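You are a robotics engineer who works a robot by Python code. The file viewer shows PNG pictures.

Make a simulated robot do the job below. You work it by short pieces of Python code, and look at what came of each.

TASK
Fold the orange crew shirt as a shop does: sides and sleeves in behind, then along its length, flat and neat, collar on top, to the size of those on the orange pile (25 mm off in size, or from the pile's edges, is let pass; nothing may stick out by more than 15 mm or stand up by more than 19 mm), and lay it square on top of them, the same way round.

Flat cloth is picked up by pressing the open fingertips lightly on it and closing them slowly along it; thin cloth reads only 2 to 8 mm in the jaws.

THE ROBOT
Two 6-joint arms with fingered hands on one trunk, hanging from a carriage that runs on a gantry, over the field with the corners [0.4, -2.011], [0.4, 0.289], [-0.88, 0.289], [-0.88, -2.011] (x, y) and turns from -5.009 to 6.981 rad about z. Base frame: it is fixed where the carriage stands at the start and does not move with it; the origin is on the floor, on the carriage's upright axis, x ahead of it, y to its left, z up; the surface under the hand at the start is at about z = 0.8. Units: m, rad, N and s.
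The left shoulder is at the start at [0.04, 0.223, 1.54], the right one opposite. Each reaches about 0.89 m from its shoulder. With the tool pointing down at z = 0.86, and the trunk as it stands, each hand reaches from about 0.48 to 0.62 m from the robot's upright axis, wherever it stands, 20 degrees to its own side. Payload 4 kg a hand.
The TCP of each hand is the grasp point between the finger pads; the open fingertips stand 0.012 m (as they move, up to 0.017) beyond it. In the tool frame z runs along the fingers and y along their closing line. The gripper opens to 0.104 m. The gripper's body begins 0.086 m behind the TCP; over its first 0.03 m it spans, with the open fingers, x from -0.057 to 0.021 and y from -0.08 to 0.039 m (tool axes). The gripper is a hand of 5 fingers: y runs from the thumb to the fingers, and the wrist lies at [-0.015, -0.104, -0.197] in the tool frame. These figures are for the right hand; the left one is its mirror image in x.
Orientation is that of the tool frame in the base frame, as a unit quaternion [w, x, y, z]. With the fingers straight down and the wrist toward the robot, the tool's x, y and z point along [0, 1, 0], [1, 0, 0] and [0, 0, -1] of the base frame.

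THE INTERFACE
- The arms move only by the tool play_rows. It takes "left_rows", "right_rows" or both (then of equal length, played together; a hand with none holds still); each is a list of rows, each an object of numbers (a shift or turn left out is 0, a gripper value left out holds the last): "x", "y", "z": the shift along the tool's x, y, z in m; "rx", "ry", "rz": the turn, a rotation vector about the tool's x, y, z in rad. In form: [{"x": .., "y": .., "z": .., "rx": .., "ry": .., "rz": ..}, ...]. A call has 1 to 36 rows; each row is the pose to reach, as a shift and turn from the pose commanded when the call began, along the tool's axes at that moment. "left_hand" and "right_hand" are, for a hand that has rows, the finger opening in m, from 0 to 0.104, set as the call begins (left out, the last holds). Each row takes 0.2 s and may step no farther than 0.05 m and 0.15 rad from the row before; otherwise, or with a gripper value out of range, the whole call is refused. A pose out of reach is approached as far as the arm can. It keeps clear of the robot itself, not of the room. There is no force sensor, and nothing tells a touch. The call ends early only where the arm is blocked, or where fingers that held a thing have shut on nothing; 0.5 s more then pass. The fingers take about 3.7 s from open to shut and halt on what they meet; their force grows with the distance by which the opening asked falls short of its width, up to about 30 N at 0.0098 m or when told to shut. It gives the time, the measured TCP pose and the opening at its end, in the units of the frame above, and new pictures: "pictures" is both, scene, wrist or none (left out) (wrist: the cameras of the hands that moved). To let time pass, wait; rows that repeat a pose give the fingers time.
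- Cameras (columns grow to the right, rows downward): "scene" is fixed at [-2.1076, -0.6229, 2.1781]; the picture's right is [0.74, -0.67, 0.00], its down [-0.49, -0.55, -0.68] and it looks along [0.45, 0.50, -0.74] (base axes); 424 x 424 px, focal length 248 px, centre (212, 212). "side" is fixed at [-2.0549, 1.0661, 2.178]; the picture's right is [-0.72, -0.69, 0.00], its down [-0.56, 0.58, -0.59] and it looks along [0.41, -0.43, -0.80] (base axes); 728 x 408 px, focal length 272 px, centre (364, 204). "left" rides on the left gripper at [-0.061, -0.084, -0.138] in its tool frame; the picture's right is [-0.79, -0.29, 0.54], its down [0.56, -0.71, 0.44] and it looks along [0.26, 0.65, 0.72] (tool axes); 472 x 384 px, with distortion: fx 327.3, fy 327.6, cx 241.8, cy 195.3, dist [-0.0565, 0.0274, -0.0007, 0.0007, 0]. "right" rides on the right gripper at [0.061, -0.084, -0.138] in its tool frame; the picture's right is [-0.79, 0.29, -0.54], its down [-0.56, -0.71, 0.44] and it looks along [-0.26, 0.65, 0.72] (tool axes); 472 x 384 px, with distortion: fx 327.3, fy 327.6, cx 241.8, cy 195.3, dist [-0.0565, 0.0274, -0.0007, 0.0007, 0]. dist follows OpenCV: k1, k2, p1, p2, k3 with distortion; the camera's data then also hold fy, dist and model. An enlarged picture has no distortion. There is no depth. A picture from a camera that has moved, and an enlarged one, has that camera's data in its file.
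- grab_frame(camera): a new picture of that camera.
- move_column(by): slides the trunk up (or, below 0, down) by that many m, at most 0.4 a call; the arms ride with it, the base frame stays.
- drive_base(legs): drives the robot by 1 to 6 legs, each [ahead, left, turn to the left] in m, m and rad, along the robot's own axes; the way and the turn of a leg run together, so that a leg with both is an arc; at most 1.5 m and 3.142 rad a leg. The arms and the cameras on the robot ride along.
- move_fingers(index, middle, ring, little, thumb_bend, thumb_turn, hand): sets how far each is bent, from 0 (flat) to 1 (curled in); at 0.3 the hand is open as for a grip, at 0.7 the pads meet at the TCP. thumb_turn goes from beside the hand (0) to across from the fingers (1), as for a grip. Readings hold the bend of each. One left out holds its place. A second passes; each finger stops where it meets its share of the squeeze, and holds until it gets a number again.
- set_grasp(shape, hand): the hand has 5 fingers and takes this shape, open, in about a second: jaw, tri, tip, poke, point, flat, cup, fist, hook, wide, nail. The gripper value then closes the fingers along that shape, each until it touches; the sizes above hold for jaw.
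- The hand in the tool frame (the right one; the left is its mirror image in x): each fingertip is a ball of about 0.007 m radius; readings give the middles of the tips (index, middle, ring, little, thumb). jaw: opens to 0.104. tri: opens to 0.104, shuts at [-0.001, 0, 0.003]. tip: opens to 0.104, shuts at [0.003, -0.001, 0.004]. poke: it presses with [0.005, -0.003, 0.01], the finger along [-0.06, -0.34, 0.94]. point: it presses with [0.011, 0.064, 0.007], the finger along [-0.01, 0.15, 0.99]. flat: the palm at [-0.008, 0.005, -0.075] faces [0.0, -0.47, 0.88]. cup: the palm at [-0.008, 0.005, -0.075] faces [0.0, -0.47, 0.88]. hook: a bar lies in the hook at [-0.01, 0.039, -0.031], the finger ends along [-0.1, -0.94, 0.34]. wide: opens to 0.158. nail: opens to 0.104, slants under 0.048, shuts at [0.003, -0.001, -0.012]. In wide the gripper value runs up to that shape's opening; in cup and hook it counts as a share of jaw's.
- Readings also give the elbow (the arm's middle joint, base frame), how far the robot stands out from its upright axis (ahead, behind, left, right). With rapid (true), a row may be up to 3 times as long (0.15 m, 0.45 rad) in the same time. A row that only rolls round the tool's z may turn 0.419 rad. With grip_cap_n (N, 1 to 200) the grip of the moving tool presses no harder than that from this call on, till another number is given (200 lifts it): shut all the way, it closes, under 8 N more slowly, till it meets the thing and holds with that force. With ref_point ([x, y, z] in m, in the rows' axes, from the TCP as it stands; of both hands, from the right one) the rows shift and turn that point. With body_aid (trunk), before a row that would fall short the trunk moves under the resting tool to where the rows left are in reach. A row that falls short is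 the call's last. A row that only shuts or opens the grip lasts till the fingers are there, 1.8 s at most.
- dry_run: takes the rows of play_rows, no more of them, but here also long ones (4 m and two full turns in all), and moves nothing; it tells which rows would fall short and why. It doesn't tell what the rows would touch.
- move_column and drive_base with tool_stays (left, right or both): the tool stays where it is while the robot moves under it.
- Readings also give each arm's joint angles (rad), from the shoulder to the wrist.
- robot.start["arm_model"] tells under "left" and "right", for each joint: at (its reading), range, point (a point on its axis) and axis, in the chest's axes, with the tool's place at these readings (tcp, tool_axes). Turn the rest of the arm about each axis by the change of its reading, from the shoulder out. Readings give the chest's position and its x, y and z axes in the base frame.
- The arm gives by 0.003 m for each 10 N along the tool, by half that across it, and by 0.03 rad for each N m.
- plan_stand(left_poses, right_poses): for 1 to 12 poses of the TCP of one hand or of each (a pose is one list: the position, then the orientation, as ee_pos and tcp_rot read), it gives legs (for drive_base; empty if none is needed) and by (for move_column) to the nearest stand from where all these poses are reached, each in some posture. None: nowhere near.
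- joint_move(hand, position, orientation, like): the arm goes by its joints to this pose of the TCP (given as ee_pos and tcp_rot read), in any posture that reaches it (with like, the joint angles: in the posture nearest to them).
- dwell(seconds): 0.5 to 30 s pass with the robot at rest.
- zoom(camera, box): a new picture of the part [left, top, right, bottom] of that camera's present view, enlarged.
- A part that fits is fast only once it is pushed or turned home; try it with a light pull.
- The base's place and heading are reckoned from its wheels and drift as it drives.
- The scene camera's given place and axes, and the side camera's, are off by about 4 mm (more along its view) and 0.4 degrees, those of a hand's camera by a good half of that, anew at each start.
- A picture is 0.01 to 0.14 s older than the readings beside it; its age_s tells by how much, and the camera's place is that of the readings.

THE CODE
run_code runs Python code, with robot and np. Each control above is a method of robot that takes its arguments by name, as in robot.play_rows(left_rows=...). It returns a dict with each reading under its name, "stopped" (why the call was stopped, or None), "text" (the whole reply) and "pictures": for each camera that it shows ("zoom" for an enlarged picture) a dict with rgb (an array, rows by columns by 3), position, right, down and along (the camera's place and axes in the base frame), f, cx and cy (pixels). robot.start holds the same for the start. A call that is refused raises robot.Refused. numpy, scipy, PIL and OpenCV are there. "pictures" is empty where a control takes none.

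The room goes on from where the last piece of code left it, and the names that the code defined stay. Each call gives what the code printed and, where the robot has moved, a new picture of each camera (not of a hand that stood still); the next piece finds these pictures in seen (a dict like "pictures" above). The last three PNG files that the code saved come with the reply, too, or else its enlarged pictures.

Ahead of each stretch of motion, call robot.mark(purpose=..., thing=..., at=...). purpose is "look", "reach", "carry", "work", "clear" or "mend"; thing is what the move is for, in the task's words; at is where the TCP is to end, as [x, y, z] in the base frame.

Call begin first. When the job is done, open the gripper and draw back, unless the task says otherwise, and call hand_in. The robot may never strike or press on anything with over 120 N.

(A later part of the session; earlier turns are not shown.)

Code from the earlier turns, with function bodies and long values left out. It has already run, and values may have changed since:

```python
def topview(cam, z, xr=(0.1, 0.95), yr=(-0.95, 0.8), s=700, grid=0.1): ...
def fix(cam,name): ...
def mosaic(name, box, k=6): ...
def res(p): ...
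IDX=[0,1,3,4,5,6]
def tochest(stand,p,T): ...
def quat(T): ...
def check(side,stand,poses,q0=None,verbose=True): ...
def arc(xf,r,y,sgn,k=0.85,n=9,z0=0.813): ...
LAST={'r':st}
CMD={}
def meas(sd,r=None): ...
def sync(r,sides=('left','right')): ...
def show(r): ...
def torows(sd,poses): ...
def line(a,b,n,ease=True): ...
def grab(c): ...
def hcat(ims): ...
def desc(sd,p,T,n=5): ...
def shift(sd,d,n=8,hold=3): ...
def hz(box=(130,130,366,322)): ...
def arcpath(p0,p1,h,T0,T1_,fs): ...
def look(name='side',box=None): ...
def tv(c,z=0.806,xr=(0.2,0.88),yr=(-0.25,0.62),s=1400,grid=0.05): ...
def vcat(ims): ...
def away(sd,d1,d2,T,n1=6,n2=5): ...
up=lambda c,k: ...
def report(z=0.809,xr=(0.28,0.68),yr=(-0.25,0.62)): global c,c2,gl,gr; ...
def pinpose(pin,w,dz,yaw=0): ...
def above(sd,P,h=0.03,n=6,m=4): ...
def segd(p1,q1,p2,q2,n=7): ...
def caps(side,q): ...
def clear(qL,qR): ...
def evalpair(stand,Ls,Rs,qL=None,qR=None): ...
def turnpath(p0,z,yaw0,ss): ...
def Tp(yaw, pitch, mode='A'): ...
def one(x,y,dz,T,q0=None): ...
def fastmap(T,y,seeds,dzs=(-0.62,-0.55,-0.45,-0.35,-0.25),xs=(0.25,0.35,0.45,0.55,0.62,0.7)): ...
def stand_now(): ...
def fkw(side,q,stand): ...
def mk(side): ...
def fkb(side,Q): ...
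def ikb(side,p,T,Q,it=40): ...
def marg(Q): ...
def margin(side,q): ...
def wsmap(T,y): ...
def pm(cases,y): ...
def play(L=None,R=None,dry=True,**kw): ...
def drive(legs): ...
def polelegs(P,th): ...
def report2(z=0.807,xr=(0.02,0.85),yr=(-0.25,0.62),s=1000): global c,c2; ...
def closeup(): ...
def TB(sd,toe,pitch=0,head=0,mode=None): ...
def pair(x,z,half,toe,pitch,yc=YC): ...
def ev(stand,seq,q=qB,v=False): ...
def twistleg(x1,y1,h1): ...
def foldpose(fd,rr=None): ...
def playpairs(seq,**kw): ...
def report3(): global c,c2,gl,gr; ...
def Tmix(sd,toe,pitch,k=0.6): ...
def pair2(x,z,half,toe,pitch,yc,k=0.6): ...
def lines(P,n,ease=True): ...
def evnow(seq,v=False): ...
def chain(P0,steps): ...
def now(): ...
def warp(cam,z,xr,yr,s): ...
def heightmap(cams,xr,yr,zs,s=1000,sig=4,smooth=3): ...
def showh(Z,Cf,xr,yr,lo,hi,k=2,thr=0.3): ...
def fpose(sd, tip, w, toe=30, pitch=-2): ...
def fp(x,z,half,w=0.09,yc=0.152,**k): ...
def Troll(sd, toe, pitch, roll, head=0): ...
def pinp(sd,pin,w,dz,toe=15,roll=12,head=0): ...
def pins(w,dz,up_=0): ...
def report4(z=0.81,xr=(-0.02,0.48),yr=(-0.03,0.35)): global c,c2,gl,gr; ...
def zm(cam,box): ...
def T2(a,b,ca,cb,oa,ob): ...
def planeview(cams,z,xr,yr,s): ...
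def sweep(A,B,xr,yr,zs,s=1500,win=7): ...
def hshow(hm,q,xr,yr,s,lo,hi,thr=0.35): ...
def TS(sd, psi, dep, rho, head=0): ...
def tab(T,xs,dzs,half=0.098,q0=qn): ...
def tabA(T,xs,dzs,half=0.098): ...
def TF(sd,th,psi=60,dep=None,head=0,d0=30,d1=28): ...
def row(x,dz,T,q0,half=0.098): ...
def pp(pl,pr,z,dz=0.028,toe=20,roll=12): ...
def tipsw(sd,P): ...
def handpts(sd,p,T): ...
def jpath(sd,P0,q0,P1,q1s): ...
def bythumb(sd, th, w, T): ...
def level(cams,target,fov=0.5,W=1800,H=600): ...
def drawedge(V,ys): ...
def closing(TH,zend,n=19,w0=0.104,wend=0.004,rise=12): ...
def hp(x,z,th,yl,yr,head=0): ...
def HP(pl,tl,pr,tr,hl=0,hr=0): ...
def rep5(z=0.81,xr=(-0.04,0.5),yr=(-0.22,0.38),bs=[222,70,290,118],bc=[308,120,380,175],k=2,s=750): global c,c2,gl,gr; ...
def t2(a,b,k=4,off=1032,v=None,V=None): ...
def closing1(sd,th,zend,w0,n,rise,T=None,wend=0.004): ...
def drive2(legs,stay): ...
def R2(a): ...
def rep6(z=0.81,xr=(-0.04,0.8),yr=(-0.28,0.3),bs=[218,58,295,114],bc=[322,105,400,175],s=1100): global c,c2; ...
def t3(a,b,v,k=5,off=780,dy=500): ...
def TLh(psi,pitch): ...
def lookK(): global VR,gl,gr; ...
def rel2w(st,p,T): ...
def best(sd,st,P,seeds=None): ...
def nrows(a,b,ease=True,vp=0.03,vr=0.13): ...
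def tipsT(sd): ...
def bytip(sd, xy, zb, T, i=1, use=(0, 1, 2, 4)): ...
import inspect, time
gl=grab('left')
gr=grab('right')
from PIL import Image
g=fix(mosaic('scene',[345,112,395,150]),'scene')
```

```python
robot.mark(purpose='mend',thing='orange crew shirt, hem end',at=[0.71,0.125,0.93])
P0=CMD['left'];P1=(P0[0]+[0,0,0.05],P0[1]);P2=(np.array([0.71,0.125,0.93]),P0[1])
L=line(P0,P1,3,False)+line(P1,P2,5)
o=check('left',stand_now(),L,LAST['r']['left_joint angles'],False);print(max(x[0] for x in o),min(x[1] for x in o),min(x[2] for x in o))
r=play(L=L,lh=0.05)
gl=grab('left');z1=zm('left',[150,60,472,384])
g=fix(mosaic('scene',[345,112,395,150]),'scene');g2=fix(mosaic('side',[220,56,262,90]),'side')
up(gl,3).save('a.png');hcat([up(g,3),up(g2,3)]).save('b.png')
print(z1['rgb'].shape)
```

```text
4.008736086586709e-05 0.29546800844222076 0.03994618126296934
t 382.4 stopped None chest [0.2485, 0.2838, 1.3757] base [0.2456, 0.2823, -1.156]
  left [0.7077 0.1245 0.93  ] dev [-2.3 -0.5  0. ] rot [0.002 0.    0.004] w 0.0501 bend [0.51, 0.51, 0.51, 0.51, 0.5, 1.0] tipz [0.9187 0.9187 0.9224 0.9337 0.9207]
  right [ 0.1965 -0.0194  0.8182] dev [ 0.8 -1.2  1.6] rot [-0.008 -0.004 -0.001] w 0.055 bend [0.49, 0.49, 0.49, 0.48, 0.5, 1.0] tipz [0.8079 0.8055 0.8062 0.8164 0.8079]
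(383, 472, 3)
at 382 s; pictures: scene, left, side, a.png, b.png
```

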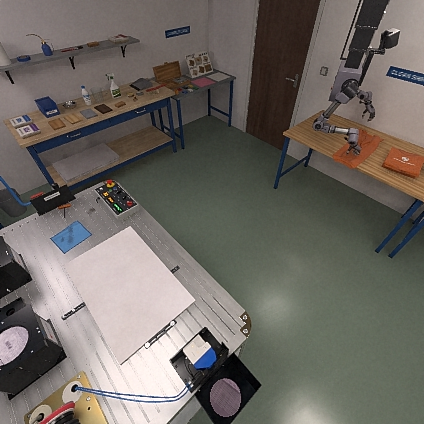

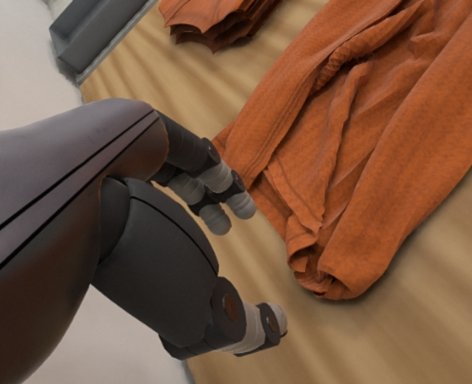

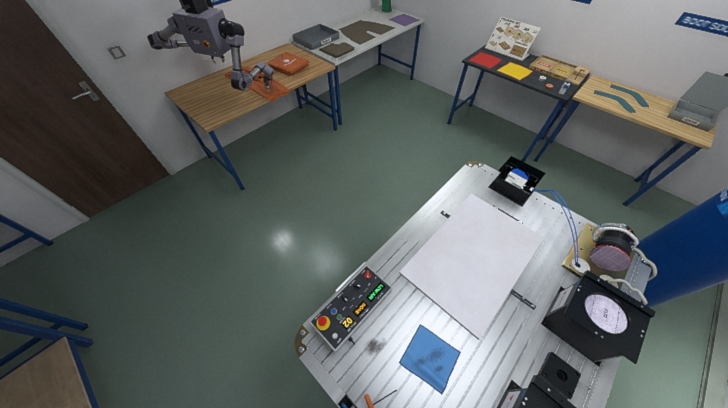

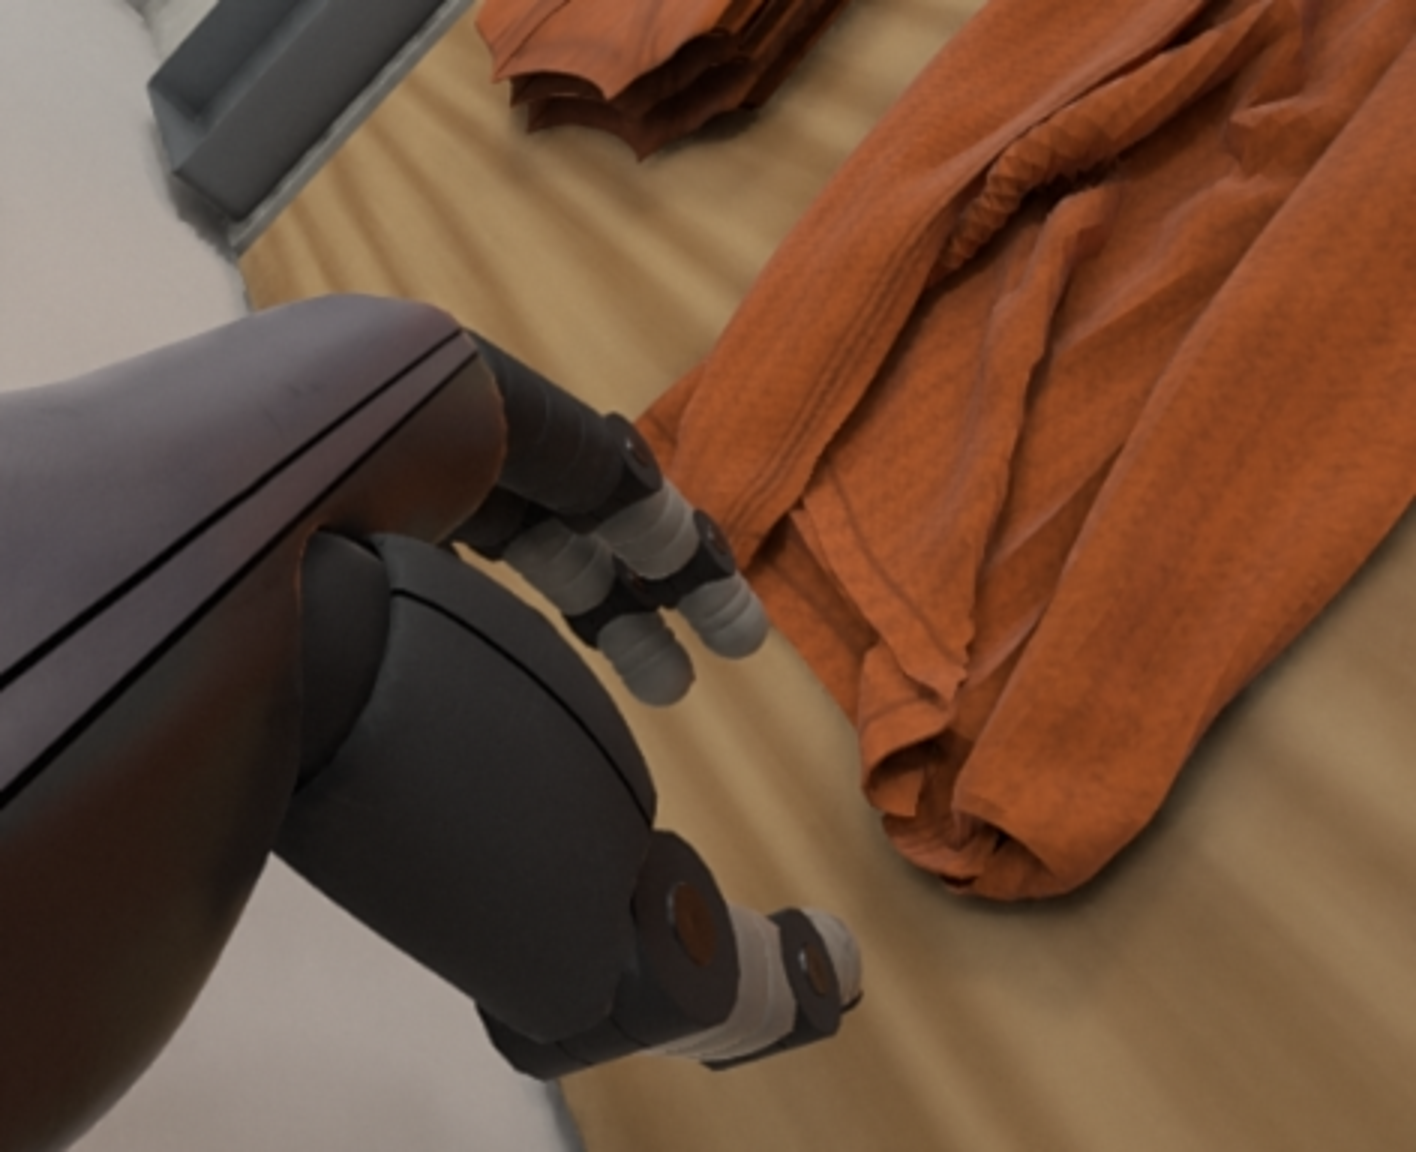

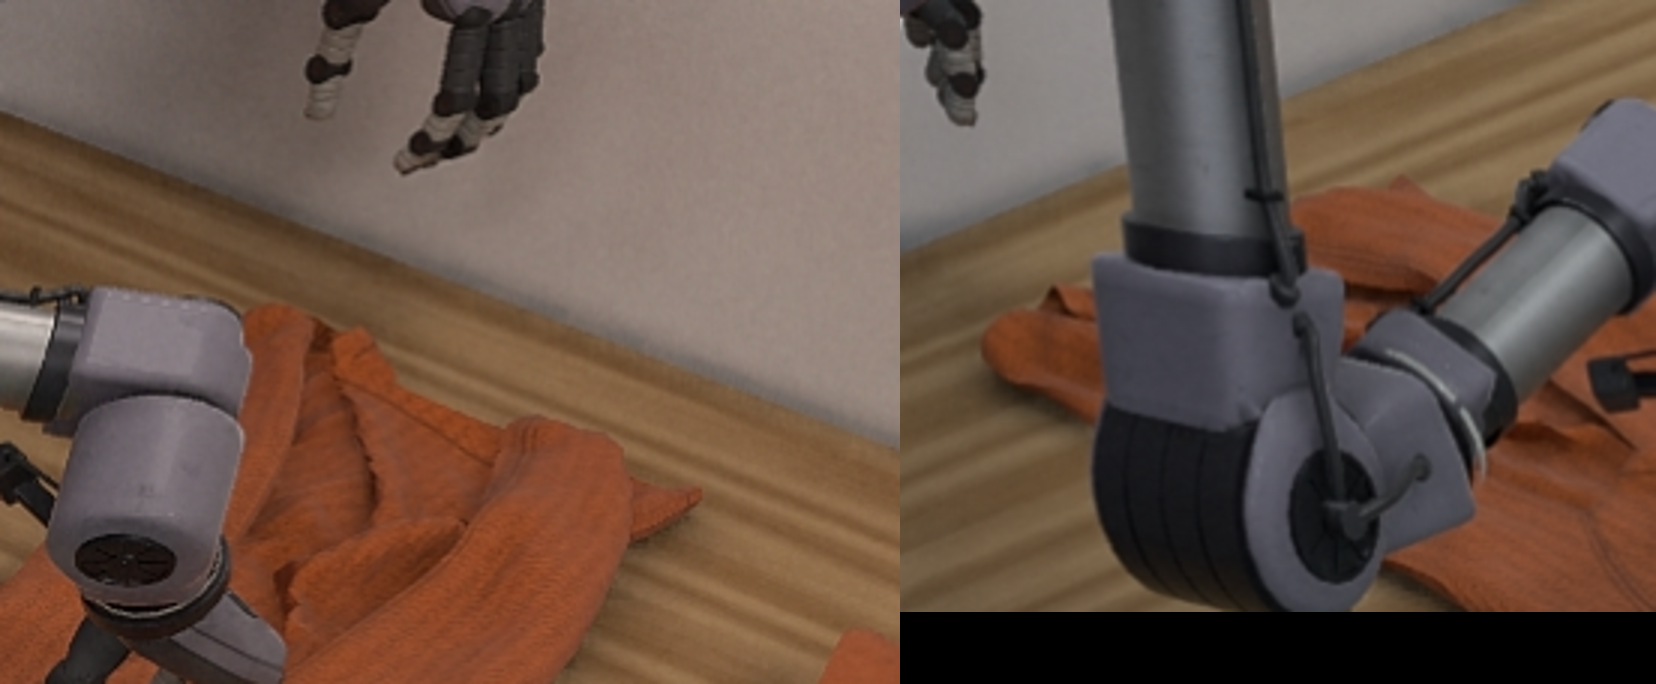

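```python
z1=zm('left',[265,195,395,305]);z2=zm('left',[200,90,340,210]);z3=zm('left',[290,0,440,120])
def br(c,k=2,g=0.7):
    d=dict(c);d['rgb']=(255*(c['rgb']/255.)**g).astype('u1');return up(d,k)
hcat([br(z1),br(z2)]).save('a.png');br(z3).save('b.png')
topview(gl,0.812,(0.35,0.8),(-0.2,0.2),2000,0.05).save('c.png')
```

```text
at 382 s; pictures: a.png, b.png, c.png
```

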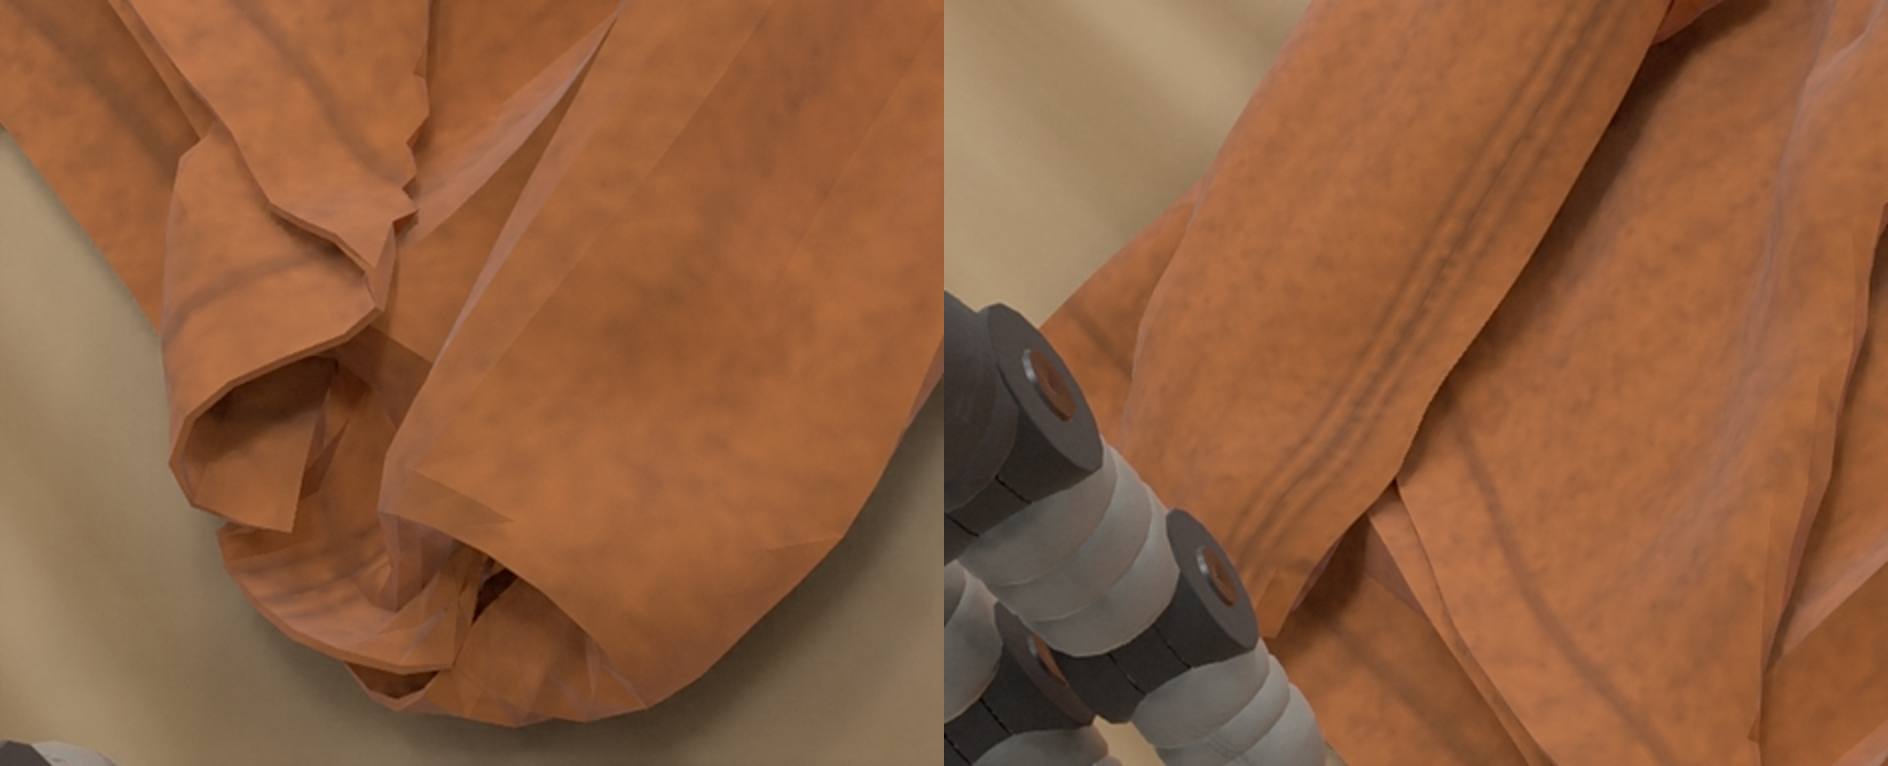

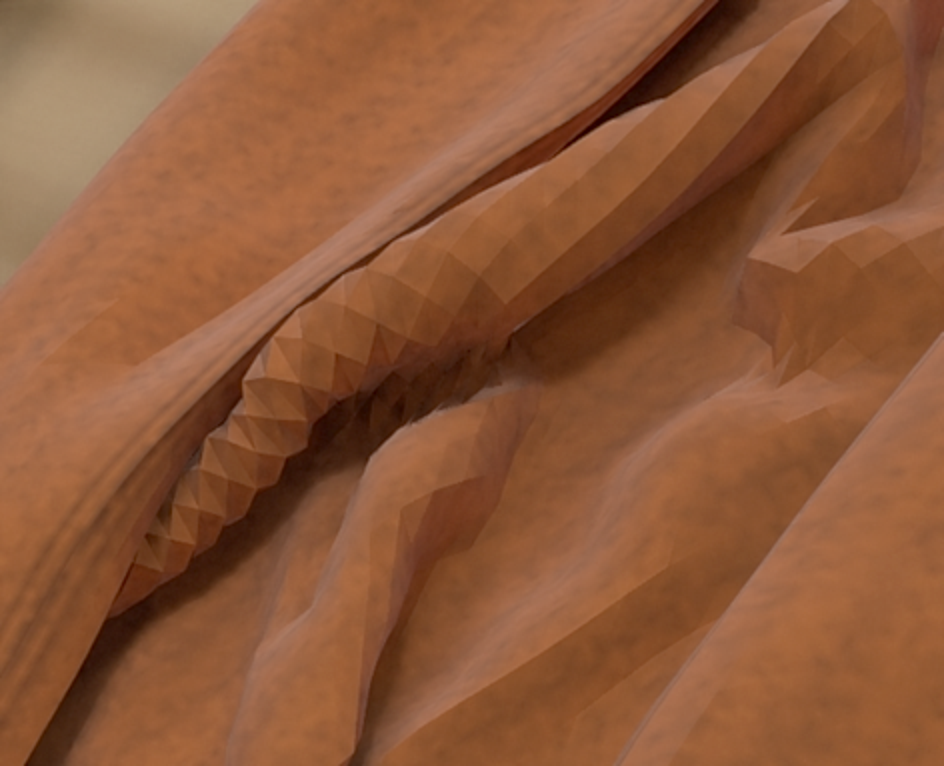

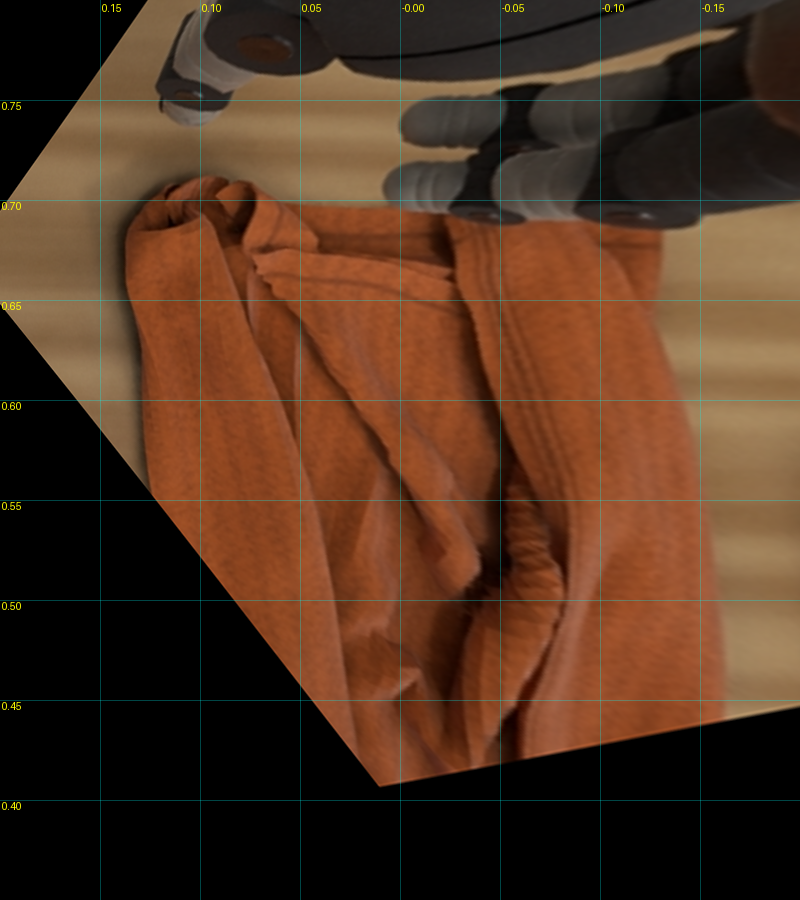

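```python
def TV(sd,toe=85,pitch=0,roll=0,head=0):return Troll(sd,toe,pitch,roll,head)
print(TV('left').round(2),TV('right').round(2))
Lp=[(0.675,0.11,0.83),(0.62,0.25,0.82),(0.70,0.015,0.82),(0.66,0.12,0.92)]
Rp=[(0.685,-0.04,0.82),(0.645,-0.245,0.82),(0.70,-0.01,0.82),(0.67,-0.12,0.92),(0.68,-0.11,0.82)]
res=[]
t0=time.time()
for x0 in(0.12,0.17,0.22,0.27):
  for cz in(1.33,1.376,1.42):
    for toe in(70,85):
      st=(x0,0.0,0.0,cz)
      o=[best('left',st,(np.array(p),TV('left',toe))) for p in Lp]+[best('right',st,(np.array(p),TV('right',toe))) for p in Rp]
      if any(x is None for x in o):print(st,toe,None);continue
      print(st,toe,'e %.4f m %.2f sv %.3f'%(max(x[0] for x in o),min(x[1] for x in o),min(x[2] for x in o)))
print(time.time()-t0)
```

```text
[[ 1.    0.09  0.  ]
 [ 0.09 -1.    0.  ]
 [ 0.    0.   -1.  ]] [[-1.    0.09  0.  ]
 [ 0.09  1.    0.  ]
 [ 0.    0.   -1.  ]]
(0.12, 0.0, 0.0, 1.33) 70 e 0.0000 m -0.02 sv 0.091
(0.12, 0.0, 0.0, 1.33) 85 e 0.0001 m 0.05 sv 0.064
(0.12, 0.0, 0.0, 1.376) 70 e 0.0000 m 0.02 sv 0.064
(0.12, 0.0, 0.0, 1.376) 85 e 0.0001 m 0.10 sv 0.012
(0.12, 0.0, 0.0, 1.42) 70 e 0.0026 m 0.08 sv 0.000
(0.12, 0.0, 0.0, 1.42) 85 e 0.0299 m 0.02 sv 0.015
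(0.17, 0.0, 0.0, 1.33) 70 e 0.0000 m -0.14 sv 0.119
(0.17, 0.0, 0.0, 1.33) 85 e 0.0001 m -0.07 sv 0.105
(0.17, 0.0, 0.0, 1.376) 70 e 0.0001 m -0.10 sv 0.106
(0.17, 0.0, 0.0, 1.376) 85 e 0.0001 m -0.03 sv 0.084
(0.17, 0.0, 0.0, 1.42) 70 e 0.0001 m -0.05 sv 0.081
(0.17, 0.0, 0.0, 1.42) 85 e 0.0001 m 0.02 sv 0.051
(0.22, 0.0, 0.0, 1.33) 70 e 0.0101 m -0.21 sv 0.099
(0.22, 0.0, 0.0, 1.33) 85 e 0.0013 m -0.18 sv 0.102
(0.22, 0.0, 0.0, 1.376) 70 e 0.0001 m -0.18 sv 0.114
(0.22, 0.0, 0.0, 1.376) 85 e 0.0001 m -0.14 sv 0.116
(0.22, 0.0, 0.0, 1.42) 70 e 0.0001 m -0.14 sv 0.114
(0.22, 0.0, 0.0, 1.42) 85 e 0.0001 m -0.09 sv 0.096
(0.27, 0.0, 0.0, 1.33) 70 e 0.0547 m -0.21 sv 0.082
(0.27, 0.0, 0.0, 1.33) 85 e 0.0259 m -0.21 sv 0.085
(0.27, 0.0, 0.0, 1.376) 70 e 0.0190 m -0.21 sv 0.097
(0.27, 0.0, 0.0, 1.376) 85 e 0.0000 m -0.20 sv 0.098
(0.27, 0.0, 0.0, 1.42) 70 e 0.0000 m -0.19 sv 0.112
(0.27, 0.0, 0.0, 1.42) 85 e 0.0000 m -0.16 sv 0.114
3.6016499996185303
at 382 s; pictures: none, as the robot has not moved
```

```python
print([ (j['range']) for j in robot.start['arm_model']['left']['joints']] if 'joints' in robot.start['arm_model']['left'] else robot.start['arm_model']['left'])
st=(0.15,0.0,0.0,1.376)
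for toe,pitch in((70,0),(80,0),(80,10),(80,20),(70,15)):
  print('toe',toe,'pitch',pitch)
  for sd,PP in(('left',Lp),('right',Rp)):
    for p in PP:
        o=best(sd,st,(np.array(p),TV(sd,toe,pitch)))
        print('  ',sd,p,'e %.4f m %.2f sv %.3f'%o[:3],o[3][IDX].round(2))
```

```text
{'at': [-0.73356, 1.14686, 0.0, 2.12284, 0.29339, -0.65258, 0.90426], 'range': [[-1.15192, 2.96706], [-0.40143, 2.56563], [0.0, 0.0], [0.03491, 2.51327], [-2.86234, 2.86234], [-2.00713, 2.00713], [-3.00197, 3.00197]], 'point': [[0.04, 0.1523, 0.0], [0.04, 0.223, 0.0], [0.0116, 0.3171, -0.0315], [-0.0323, 0.5367, -0.1254], [0.0492, 0.5129, -0.1844], [0.2517, 0.4512, -0.241], [0.2847, 0.4511, -0.285]], 'axis': [[0.0, -1.0, 0.0], [0.7428, 0.0, -0.6695], [0.0, 0.0, 0.0], [-0.6103, -0.4113, -0.677], [-0.7769, 0.478, 0.4099], [-0.629, -0.6181, -0.4714], [-0.6002, 0.0008, 0.7998]], 'slides': [False, False, False, False, False, False, False], 'tcp': [0.3558, 0.436, -0.4384], 'tool_axes': [[0.0007, 1.0, -0.0005], [1.0, -0.0007, -0.002], [-0.002, -0.0005, -1.0]]}
toe 70 pitch 0
   left (0.675, 0.11, 0.83) e 0.0000 m 0.08 sv 0.120 [ 0.36 -0.13  1.29  0.48 -1.41 -1.21]
   left (0.62, 0.25, 0.82) e 0.0001 m 0.39 sv 0.127 [ 0.2   0.2   1.47  0.8  -1.46 -1.24]
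   left (0.7, 0.015, 0.82) e 0.0000 m -0.04 sv 0.092 [ 0.49 -0.3   1.01  0.33 -1.23 -1.19]
   left (0.66, 0.12, 0.92) e 0.0000 m 0.05 sv 0.139 [ 0.33 -0.14  1.63  0.46 -1.68 -1.08]
   right (0.685, -0.04, 0.82) e 0.0000 m -0.04 sv 0.106 [ 0.42 -0.26  1.13  0.35 -1.29 -1.2 ]
   right (0.645, -0.245, 0.82) e 0.0000 m 0.36 sv 0.118 [ 0.28  0.17  1.37  0.78 -1.45 -1.27]
   right (0.7, -0.01, 0.82) e 0.0000 m -0.05 sv 0.091 [ 0.49 -0.31  1.    0.32 -1.22 -1.18]
   right (0.67, -0.12, 0.92) e 0.0000 m 0.07 sv 0.141 [ 0.35 -0.14  1.59  0.47 -1.67 -1.08]
   right (0.68, -0.11, 0.82) e 0.0000 m 0.09 sv 0.113 [ 0.38 -0.13  1.23  0.48 -1.37 -1.23]
toe 80 pitch 0
   left (0.675, 0.11, 0.83) e 0.0000 m 0.11 sv 0.108 [ 0.42 -0.12  1.2   0.52 -1.49 -1.36]
   left (0.62, 0.25, 0.82) e 0.0000 m 0.38 sv 0.118 [ 0.26  0.19  1.4   0.83 -1.56 -1.41]
   left (0.7, 0.015, 0.82) e 0.0000 m 0.00 sv 0.076 [ 0.56 -0.28  0.89  0.4  -1.29 -1.35]
   left (0.66, 0.12, 0.92) e 0.0000 m 0.09 sv 0.140 [ 0.38 -0.13  1.56  0.52 -1.76 -1.21]
   right (0.685, -0.04, 0.82) e 0.0000 m 0.01 sv 0.093 [ 0.48 -0.25  1.04  0.41 -1.36 -1.35]
   right (0.645, -0.245, 0.82) e 0.0000 m 0.37 sv 0.107 [ 0.34  0.17  1.28  0.8  -1.54 -1.43]
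   right (0.7, -0.01, 0.82) e 0.0000 m -0.01 sv 0.075 [ 0.57 -0.28  0.89  0.39 -1.28 -1.34]
   right (0.67, -0.12, 0.92) e 0.0000 m 0.10 sv 0.138 [ 0.41 -0.12  1.52  0.53 -1.75 -1.21]
   right (0.68, -0.11, 0.82) e 0.0000 m 0.12 sv 0.100 [ 0.45 -0.12  1.13  0.53 -1.45 -1.38]
toe 80 pitch 10
   left (0.675, 0.11, 0.83) e 0.0000 m 0.19 sv 0.100 [ 0.41 -0.04  1.19  0.77 -1.45 -1.42]
   left (0.62, 0.25, 0.82) e 0.0000 m 0.46 sv 0.103 [ 0.26  0.28  1.32  1.08 -1.51 -1.48]
   left (0.7, 0.015, 0.82) e 0.0000 m 0.06 sv 0.074 [ 0.54 -0.21  0.92  0.64 -1.28 -1.44]
   left (0.66, 0.12, 0.92) e 0.0000 m 0.18 sv 0.136 [ 0.34 -0.02  1.57  0.79 -1.68 -1.2 ]
   right (0.685, -0.04, 0.82) e 0.0000 m 0.07 sv 0.088 [ 0.46 -0.17  1.05  0.66 -1.35 -1.43]
   right (0.645, -0.245, 0.82) e 0.0000 m 0.45 sv 0.093 [ 0.35  0.25  1.21  1.05 -1.5  -1.51]
   right (0.7, -0.01, 0.82) e 0.0000 m 0.06 sv 0.073 [ 0.54 -0.21  0.91  0.63 -1.28 -1.44]
   right (0.67, -0.12, 0.92) e 0.0000 m 0.19 sv 0.133 [ 0.37 -0.02  1.53  0.79 -1.67 -1.21]
   right (0.68, -0.11, 0.82) e 0.0000 m 0.20 sv 0.092 [ 0.44 -0.04  1.12  0.78 -1.42 -1.45]
toe 80 pitch 20
   left (0.675, 0.11, 0.83) e 0.0000 m 0.26 sv 0.086 [ 0.41  0.04  1.12  1.03 -1.42 -1.51]
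   left (0.62, 0.25, 0.82) e 0.0000 m 0.52 sv 0.086 [ 0.29  0.33  1.19  1.32 -1.49 -1.6 ]
   left (0.7, 0.015, 0.82) e 0.0000 m 0.14 sv 0.062 [ 0.54 -0.13  0.87  0.9  -1.27 -1.56]
   left (0.66, 0.12, 0.92) e 0.0000 m 0.27 sv 0.126 [ 0.32  0.07  1.54  1.04 -1.59 -1.24]
   right (0.685, -0.04, 0.82) e 0.0000 m 0.15 sv 0.076 [ 0.47 -0.1   1.    0.92 -1.33 -1.53]
   right (0.645, -0.245, 0.82) e 0.0000 m 0.52 sv 0.074 [ 0.38  0.3   1.06  1.28 -1.49 -1.64]
   right (0.7, -0.01, 0.82) e 0.0000 m 0.13 sv 0.061 [ 0.54 -0.14  0.86  0.89 -1.26 -1.56]
   right (0.67, -0.12, 0.92) e 0.0001 m 0.28 sv 0.122 [ 0.35  0.07  1.5   1.04 -1.58 -1.25]
   right (0.68, -0.11, 0.82) e 0.0001 m 0.28 sv 0.077 [ 0.45  0.04  1.04  1.03 -1.39 -1.56]
toe 70 pitch 15
   left (0.675, 0.11, 0.83) e 0.0000 m 0.18 sv 0.109 [ 0.31 -0.01  1.3   0.86 -1.32 -1.31]
   left (0.62, 0.25, 0.82) e 0.0000 m 0.51 sv 0.105 [ 0.17  0.32  1.39  1.2  -1.34 -1.38]
   left (0.7, 0.015, 0.82) e 0.0000 m 0.04 sv 0.090 [ 0.43 -0.19  1.07  0.7  -1.19 -1.34]
   left (0.66, 0.12, 0.92) e 0.0000 m 0.20 sv 0.134 [ 0.25  0.01  1.66  0.84 -1.53 -1.08]
   right (0.685, -0.04, 0.82) e 0.0000 m 0.06 sv 0.101 [ 0.36 -0.15  1.18  0.73 -1.24 -1.33]
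   right (0.645, -0.245, 0.82) e 0.0000 m 0.48 sv 0.098 [ 0.26  0.29  1.29  1.17 -1.35 -1.41]
   right (0.7, -0.01, 0.82) e 0.0000 m 0.03 sv 0.090 [ 0.43 -0.2   1.07  0.69 -1.18 -1.34]
   right (0.67, -0.12, 0.92) e 0.0000 m 0.20 sv 0.134 [ 0.28  0.01  1.62  0.84 -1.52 -1.09]
   right (0.68, -0.11, 0.82) e 0.0000 m 0.19 sv 0.102 [ 0.34 -0.01  1.23  0.87 -1.3  -1.35]
at 382 s; pictures: none, as the robot has not moved
```

```python
gl0=gl;z10=z1
s0=stand_now();S1=(0.15,0.025,0.0,s0[3])
PL=(np.array([0.685,0.12,0.915]),TV('left',88,5))
PR=(CMD['right'][0]+[0,0,0.09],CMD['right'][1])
q=LAST['r']['left_joint angles']
leg=twistleg(*S1[:3]);print(leg)
for s in np.linspace(0,1,9):
    th=leg[2]*s
    V=np.array([[np.sin(th),-(1-np.cos(th))],[1-np.cos(th),np.sin(th)]])/leg[2]
    d=R2(s0[2])@(V@np.array(leg[:2]));st=(s0[0]+d[0],s0[1]+d[1],s0[2]+th,s0[3])
    o=check('left',st,[PL],q,False)[0];q=o[3]
    pr=rel2w(st,*tochest(s0,*PR))[0]
    print(np.round(st,3),'e %.4f m %.2f sv %.3f'%o[:3],q[IDX].round(2),o[4].round(2),pr.round(2))
```

```text
[np.float64(0.062488774475174834), np.float64(-0.2862460588031616), np.float64(1.157212076008306)]
[ 0.248  0.284 -1.157  1.376] e 0.0000 m 0.25 sv 0.066 [-0.65  0.72  2.26  0.5  -0.75  0.08] [0.62 0.55 1.15] [ 0.2  -0.02  0.91]
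[ 0.221  0.26  -1.013  1.376] e 0.0000 m 0.32 sv 0.081 [-0.44  0.64  2.19  0.71 -0.92 -0.21] [0.56 0.53 1.11] [ 0.21 -0.05  0.91]
[ 0.196  0.233 -0.868  1.376] e 0.0000 m 0.41 sv 0.093 [-0.25  0.53  2.1   0.82 -1.11 -0.44] [0.5  0.49 1.08] [ 0.23 -0.07  0.91]
[ 0.176  0.202 -0.723  1.376] e 0.0000 m 0.52 sv 0.105 [-0.08  0.4   2.    0.85 -1.29 -0.63] [0.45 0.44 1.06] [ 0.26 -0.09  0.91]
[ 0.161  0.169 -0.579  1.376] e 0.0000 m 0.47 sv 0.119 [ 0.07  0.28  1.88  0.84 -1.43 -0.8 ] [0.41 0.39 1.05] [ 0.28 -0.11  0.91]
[ 0.15   0.134 -0.434  1.376] e 0.0001 m 0.36 sv 0.132 [ 0.2   0.17  1.76  0.81 -1.55 -0.95] [0.39 0.33 1.05] [ 0.31 -0.13  0.91]
[ 0.145  0.098 -0.289  1.376] e 0.0001 m 0.26 sv 0.141 [ 0.31  0.07  1.63  0.76 -1.63 -1.09] [0.38 0.28 1.06] [ 0.34 -0.14  0.91]
[ 0.145  0.061 -0.145  1.376] e 0.0001 m 0.20 sv 0.132 [ 0.41 -0.03  1.49  0.7  -1.69 -1.22] [0.38 0.24 1.07] [ 0.37 -0.14  0.91]
[0.15  0.025 0.    1.376] e 0.0001 m 0.14 sv 0.119 [ 0.49 -0.12  1.35  0.64 -1.73 -1.34] [0.38 0.21 1.09] [ 0.41 -0.14  0.91]
at 382 s; pictures: none, as the robot has not moved
```

```python
o=check('left',S1,[CMD['left']],q,False)[0];print('e %.4f m %.2f sv %.3f'%o[:3])
assert o[0]<0.001 and o[1]>0.05 and o[2]>0.05
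robot.mark(purpose='mend',thing='orange crew shirt, hem corners',at=[0.66,-0.06,0.92])
r=play(R=line(CMD['right'],PR,4),rh=0.06)
r=drive2([leg],'left')
st=stand_now();print(st)
HR=(np.array([0.675,-0.075,0.915]),TV('right',80,3));HL=(np.array([0.685,0.13,0.915]),TV('left',85,3))
n=max(nrows(CMD['right'],HR),nrows(CMD['left'],HL));seq=chain(now(),[([HL,HR],n,True)]);print(n)
_=evnow(seq)
```

```text
e 0.0000 m 0.17 sv 0.085
t 383.6 stopped None chest [0.2487, 0.2839, 1.3757] base [0.2456, 0.2823, -1.156]
  left [0.7084 0.1246 0.9298] dev [-1.6 -0.4 -0.2] rot [0.002 0.    0.004] w 0.0501 bend [0.51, 0.51, 0.51, 0.51, 0.5, 1.0] tipz [0.9185 0.9185 0.9222 0.9335 0.9205]
  right [ 0.1964 -0.0189  0.907 ] dev [ 0.7 -0.7  0.4] rot [-0.006  0.    -0.001] w 0.0598 bend [0.47, 0.47, 0.47, 0.47, 0.48, 1.0] tipz [0.8972 0.8951 0.8954 0.9059 0.8959]
t 393.2 stopped None chest [0.1512, 0.0262, 1.3758] base [0.1505, 0.0258, 0.001]
  left [0.7098 0.1269 0.9298] dev [-0.2  1.9 -0.2] rot [0.002 0.    0.004] w 0.0501 bend [0.51, 0.51, 0.51, 0.51, 0.5, 1.0] tipz [0.9185 0.9185 0.9222 0.9335 0.9205]
  right [ 0.4072 -0.1432  0.9063] dev [ 211.5 -125.    -0.3] rot [-0.002 -0.002  1.158] w 0.0598 bend [0.47, 0.47, 0.47, 0.47, 0.48, 1.0] tipz [0.8966 0.8943 0.8946 0.905  0.8952]
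(0.1512, 0.0262, np.float64(0.0011999994240004975), 1.3758)
12
err 0.0001 margin 0.06 sv 0.073 clear 0.091
at 393 s; pictures: scene, right, side
```

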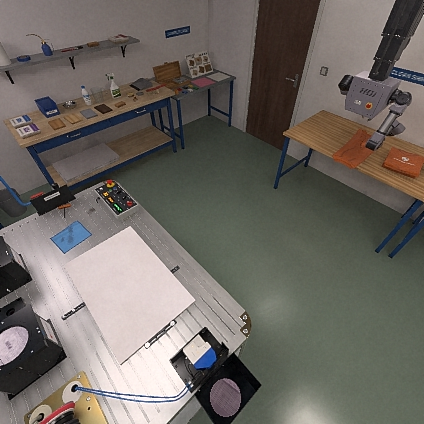

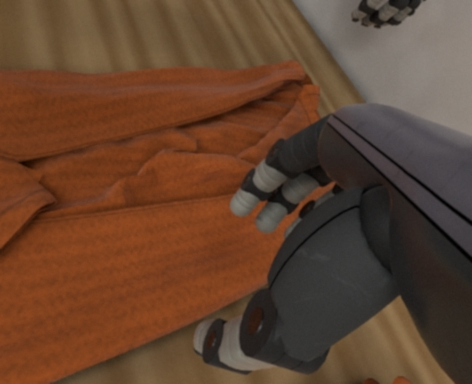

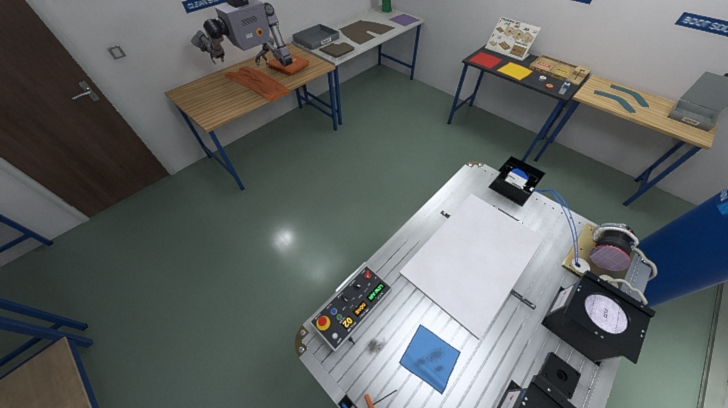

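```python
gr0=grab('right')
HR=(np.array([0.70,-0.10,0.915]),TV('right',82,3));HL=(np.array([0.695,0.14,0.915]),TV('left',85,3))
seq=chain(now(),[([HL,HR],13,True)]);_=evnow(seq)
r=playpairs(seq,lh=0.055,rh=0.05)
gl=grab('left');gr=grab('right');c=fix(mosaic('side',[218,56,272,96]),'side')
hcat([br(gl),br(gr)]).save('a.png');up(c,3).save('b.png')
hcat([topview(g,0.82,(0.35,0.8),(-0.2,0.2),1600,0.05) for g in(gl,gr,c)]).save('c.png')
```

```text
err 0.0001 margin 0.13 sv 0.073 clear 0.126
t 396.3 stopped None chest [0.151, 0.0264, 1.3758] base [0.1505, 0.0258, 0.001]
  left [0.6951 0.1402 0.9154] dev [0.1 0.2 0.4] rot [0.002 0.    0.003] w 0.0536 bend [0.49, 0.49, 0.49, 0.49, 0.5, 1.0] tipz [0.9059 0.9058 0.9096 0.9231 0.9033]
  right [ 0.6998 -0.1001  0.9152] dev [-0.2 -0.1  0.2] rot [ 0.002  0.006 -0.   ] w 0.0492 bend [0.51, 0.51, 0.51, 0.5, 0.51, 1.0] tipz [0.9068 0.9062 0.9093 0.9217 0.9037]
at 396 s; pictures: scene, right, left, side, a.png, b.png, c.png
```

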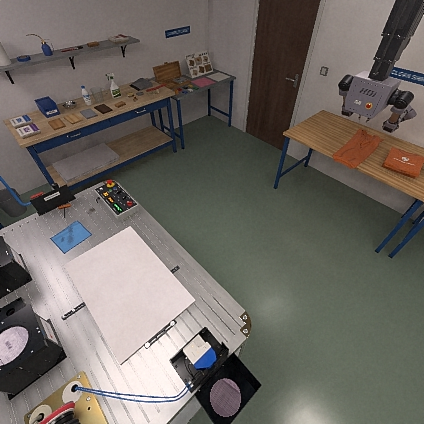

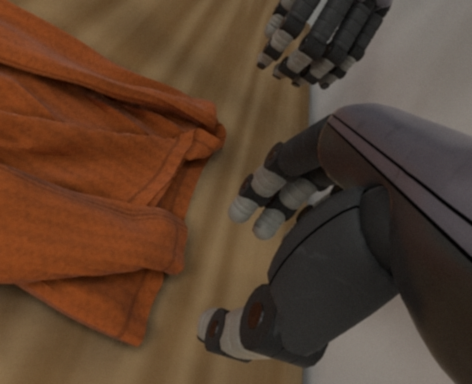

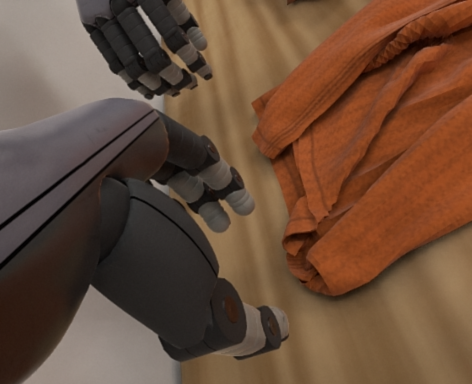

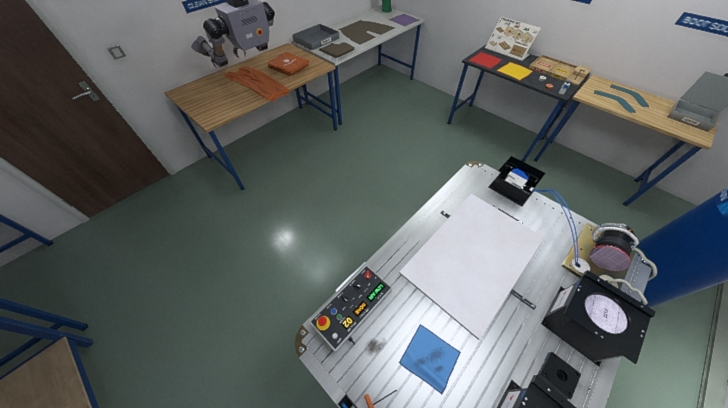

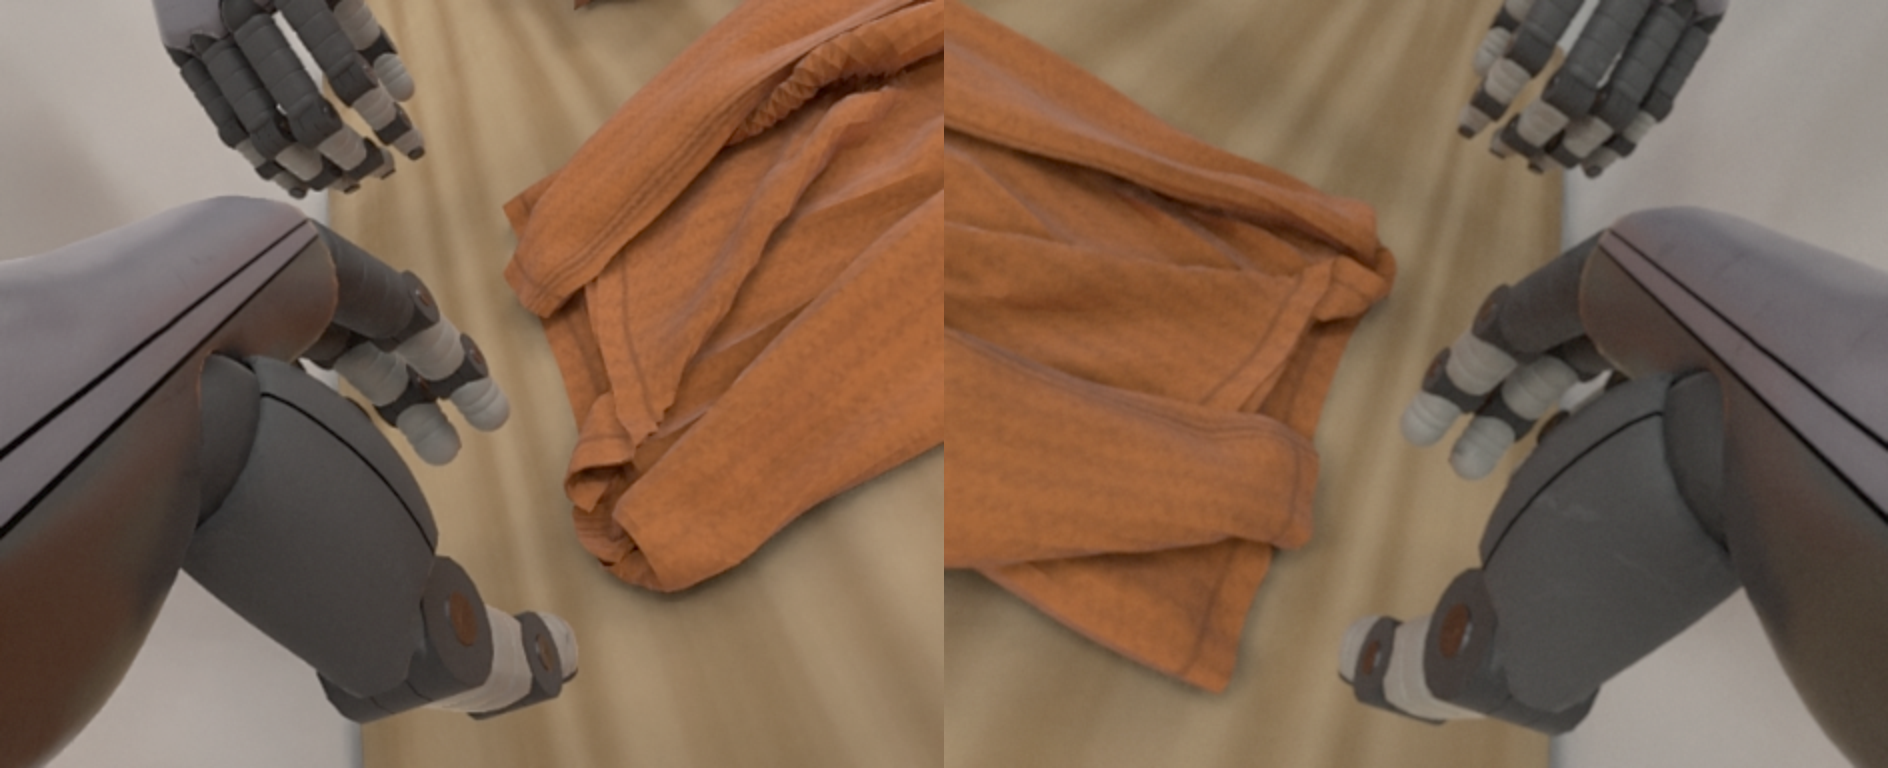

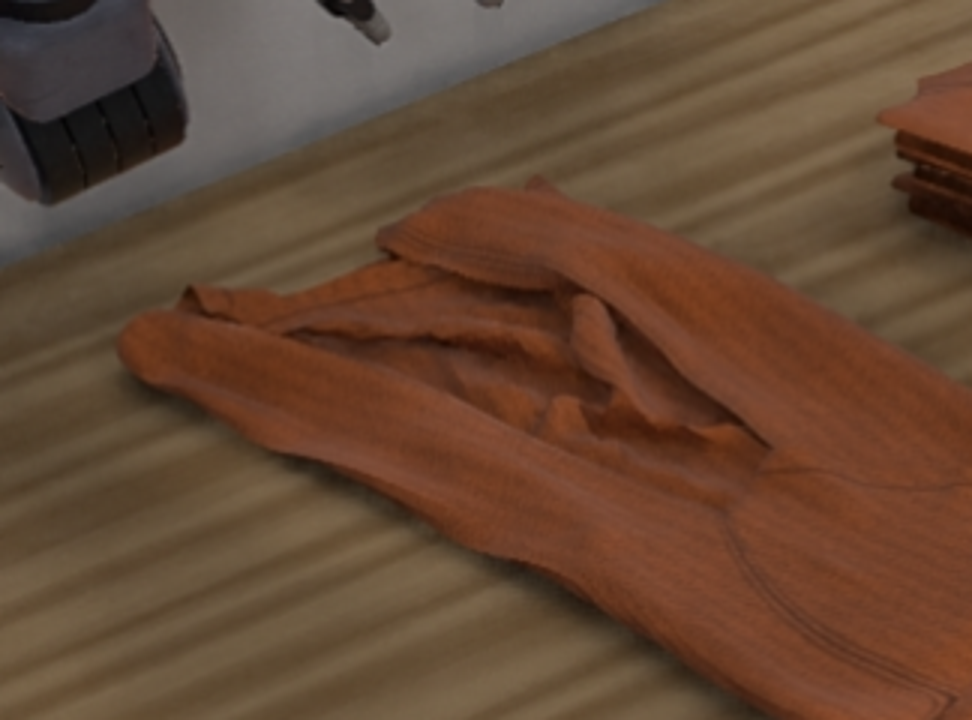

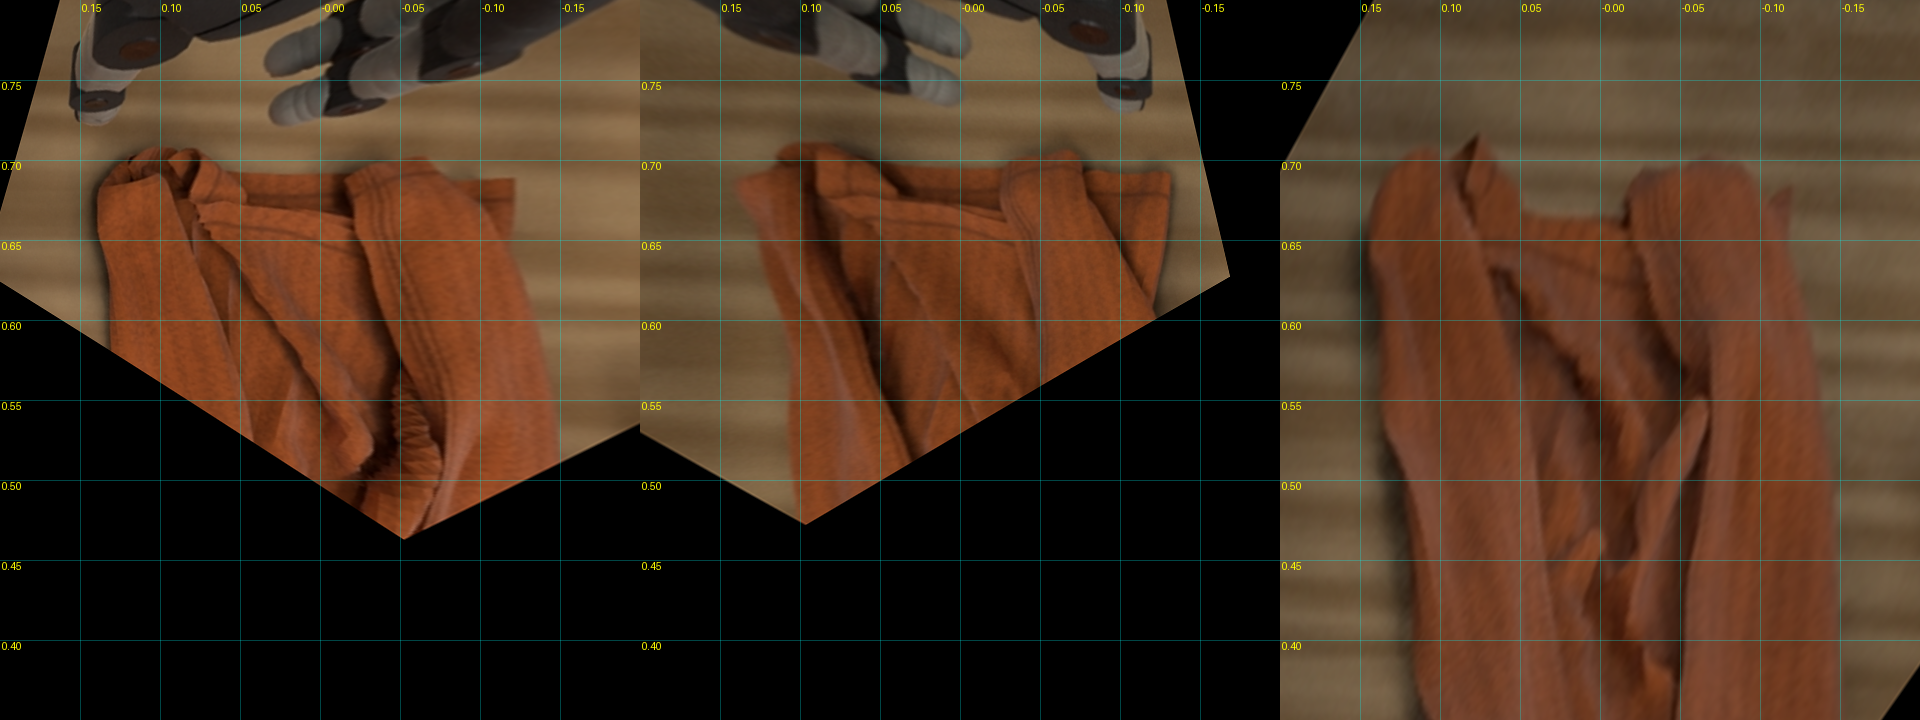

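```python
a1=zm('left',[240,95,340,176]);a2=zm('right',[110,185,220,275]);b1=zm('left',[270,190,370,300]);b2=zm('right',[150,85,250,166])
hcat([br(a1),br(a2)]).save('a.png');hcat([br(b1),br(b2)]).save('b.png')
print([x['rgb'].shape for x in(a1,a2,b1,b2)])
```

```text
[(383, 472, 3), (383, 472, 3), (383, 472, 3), (383, 472, 3)]
at 396 s; pictures: a.png, b.png
```

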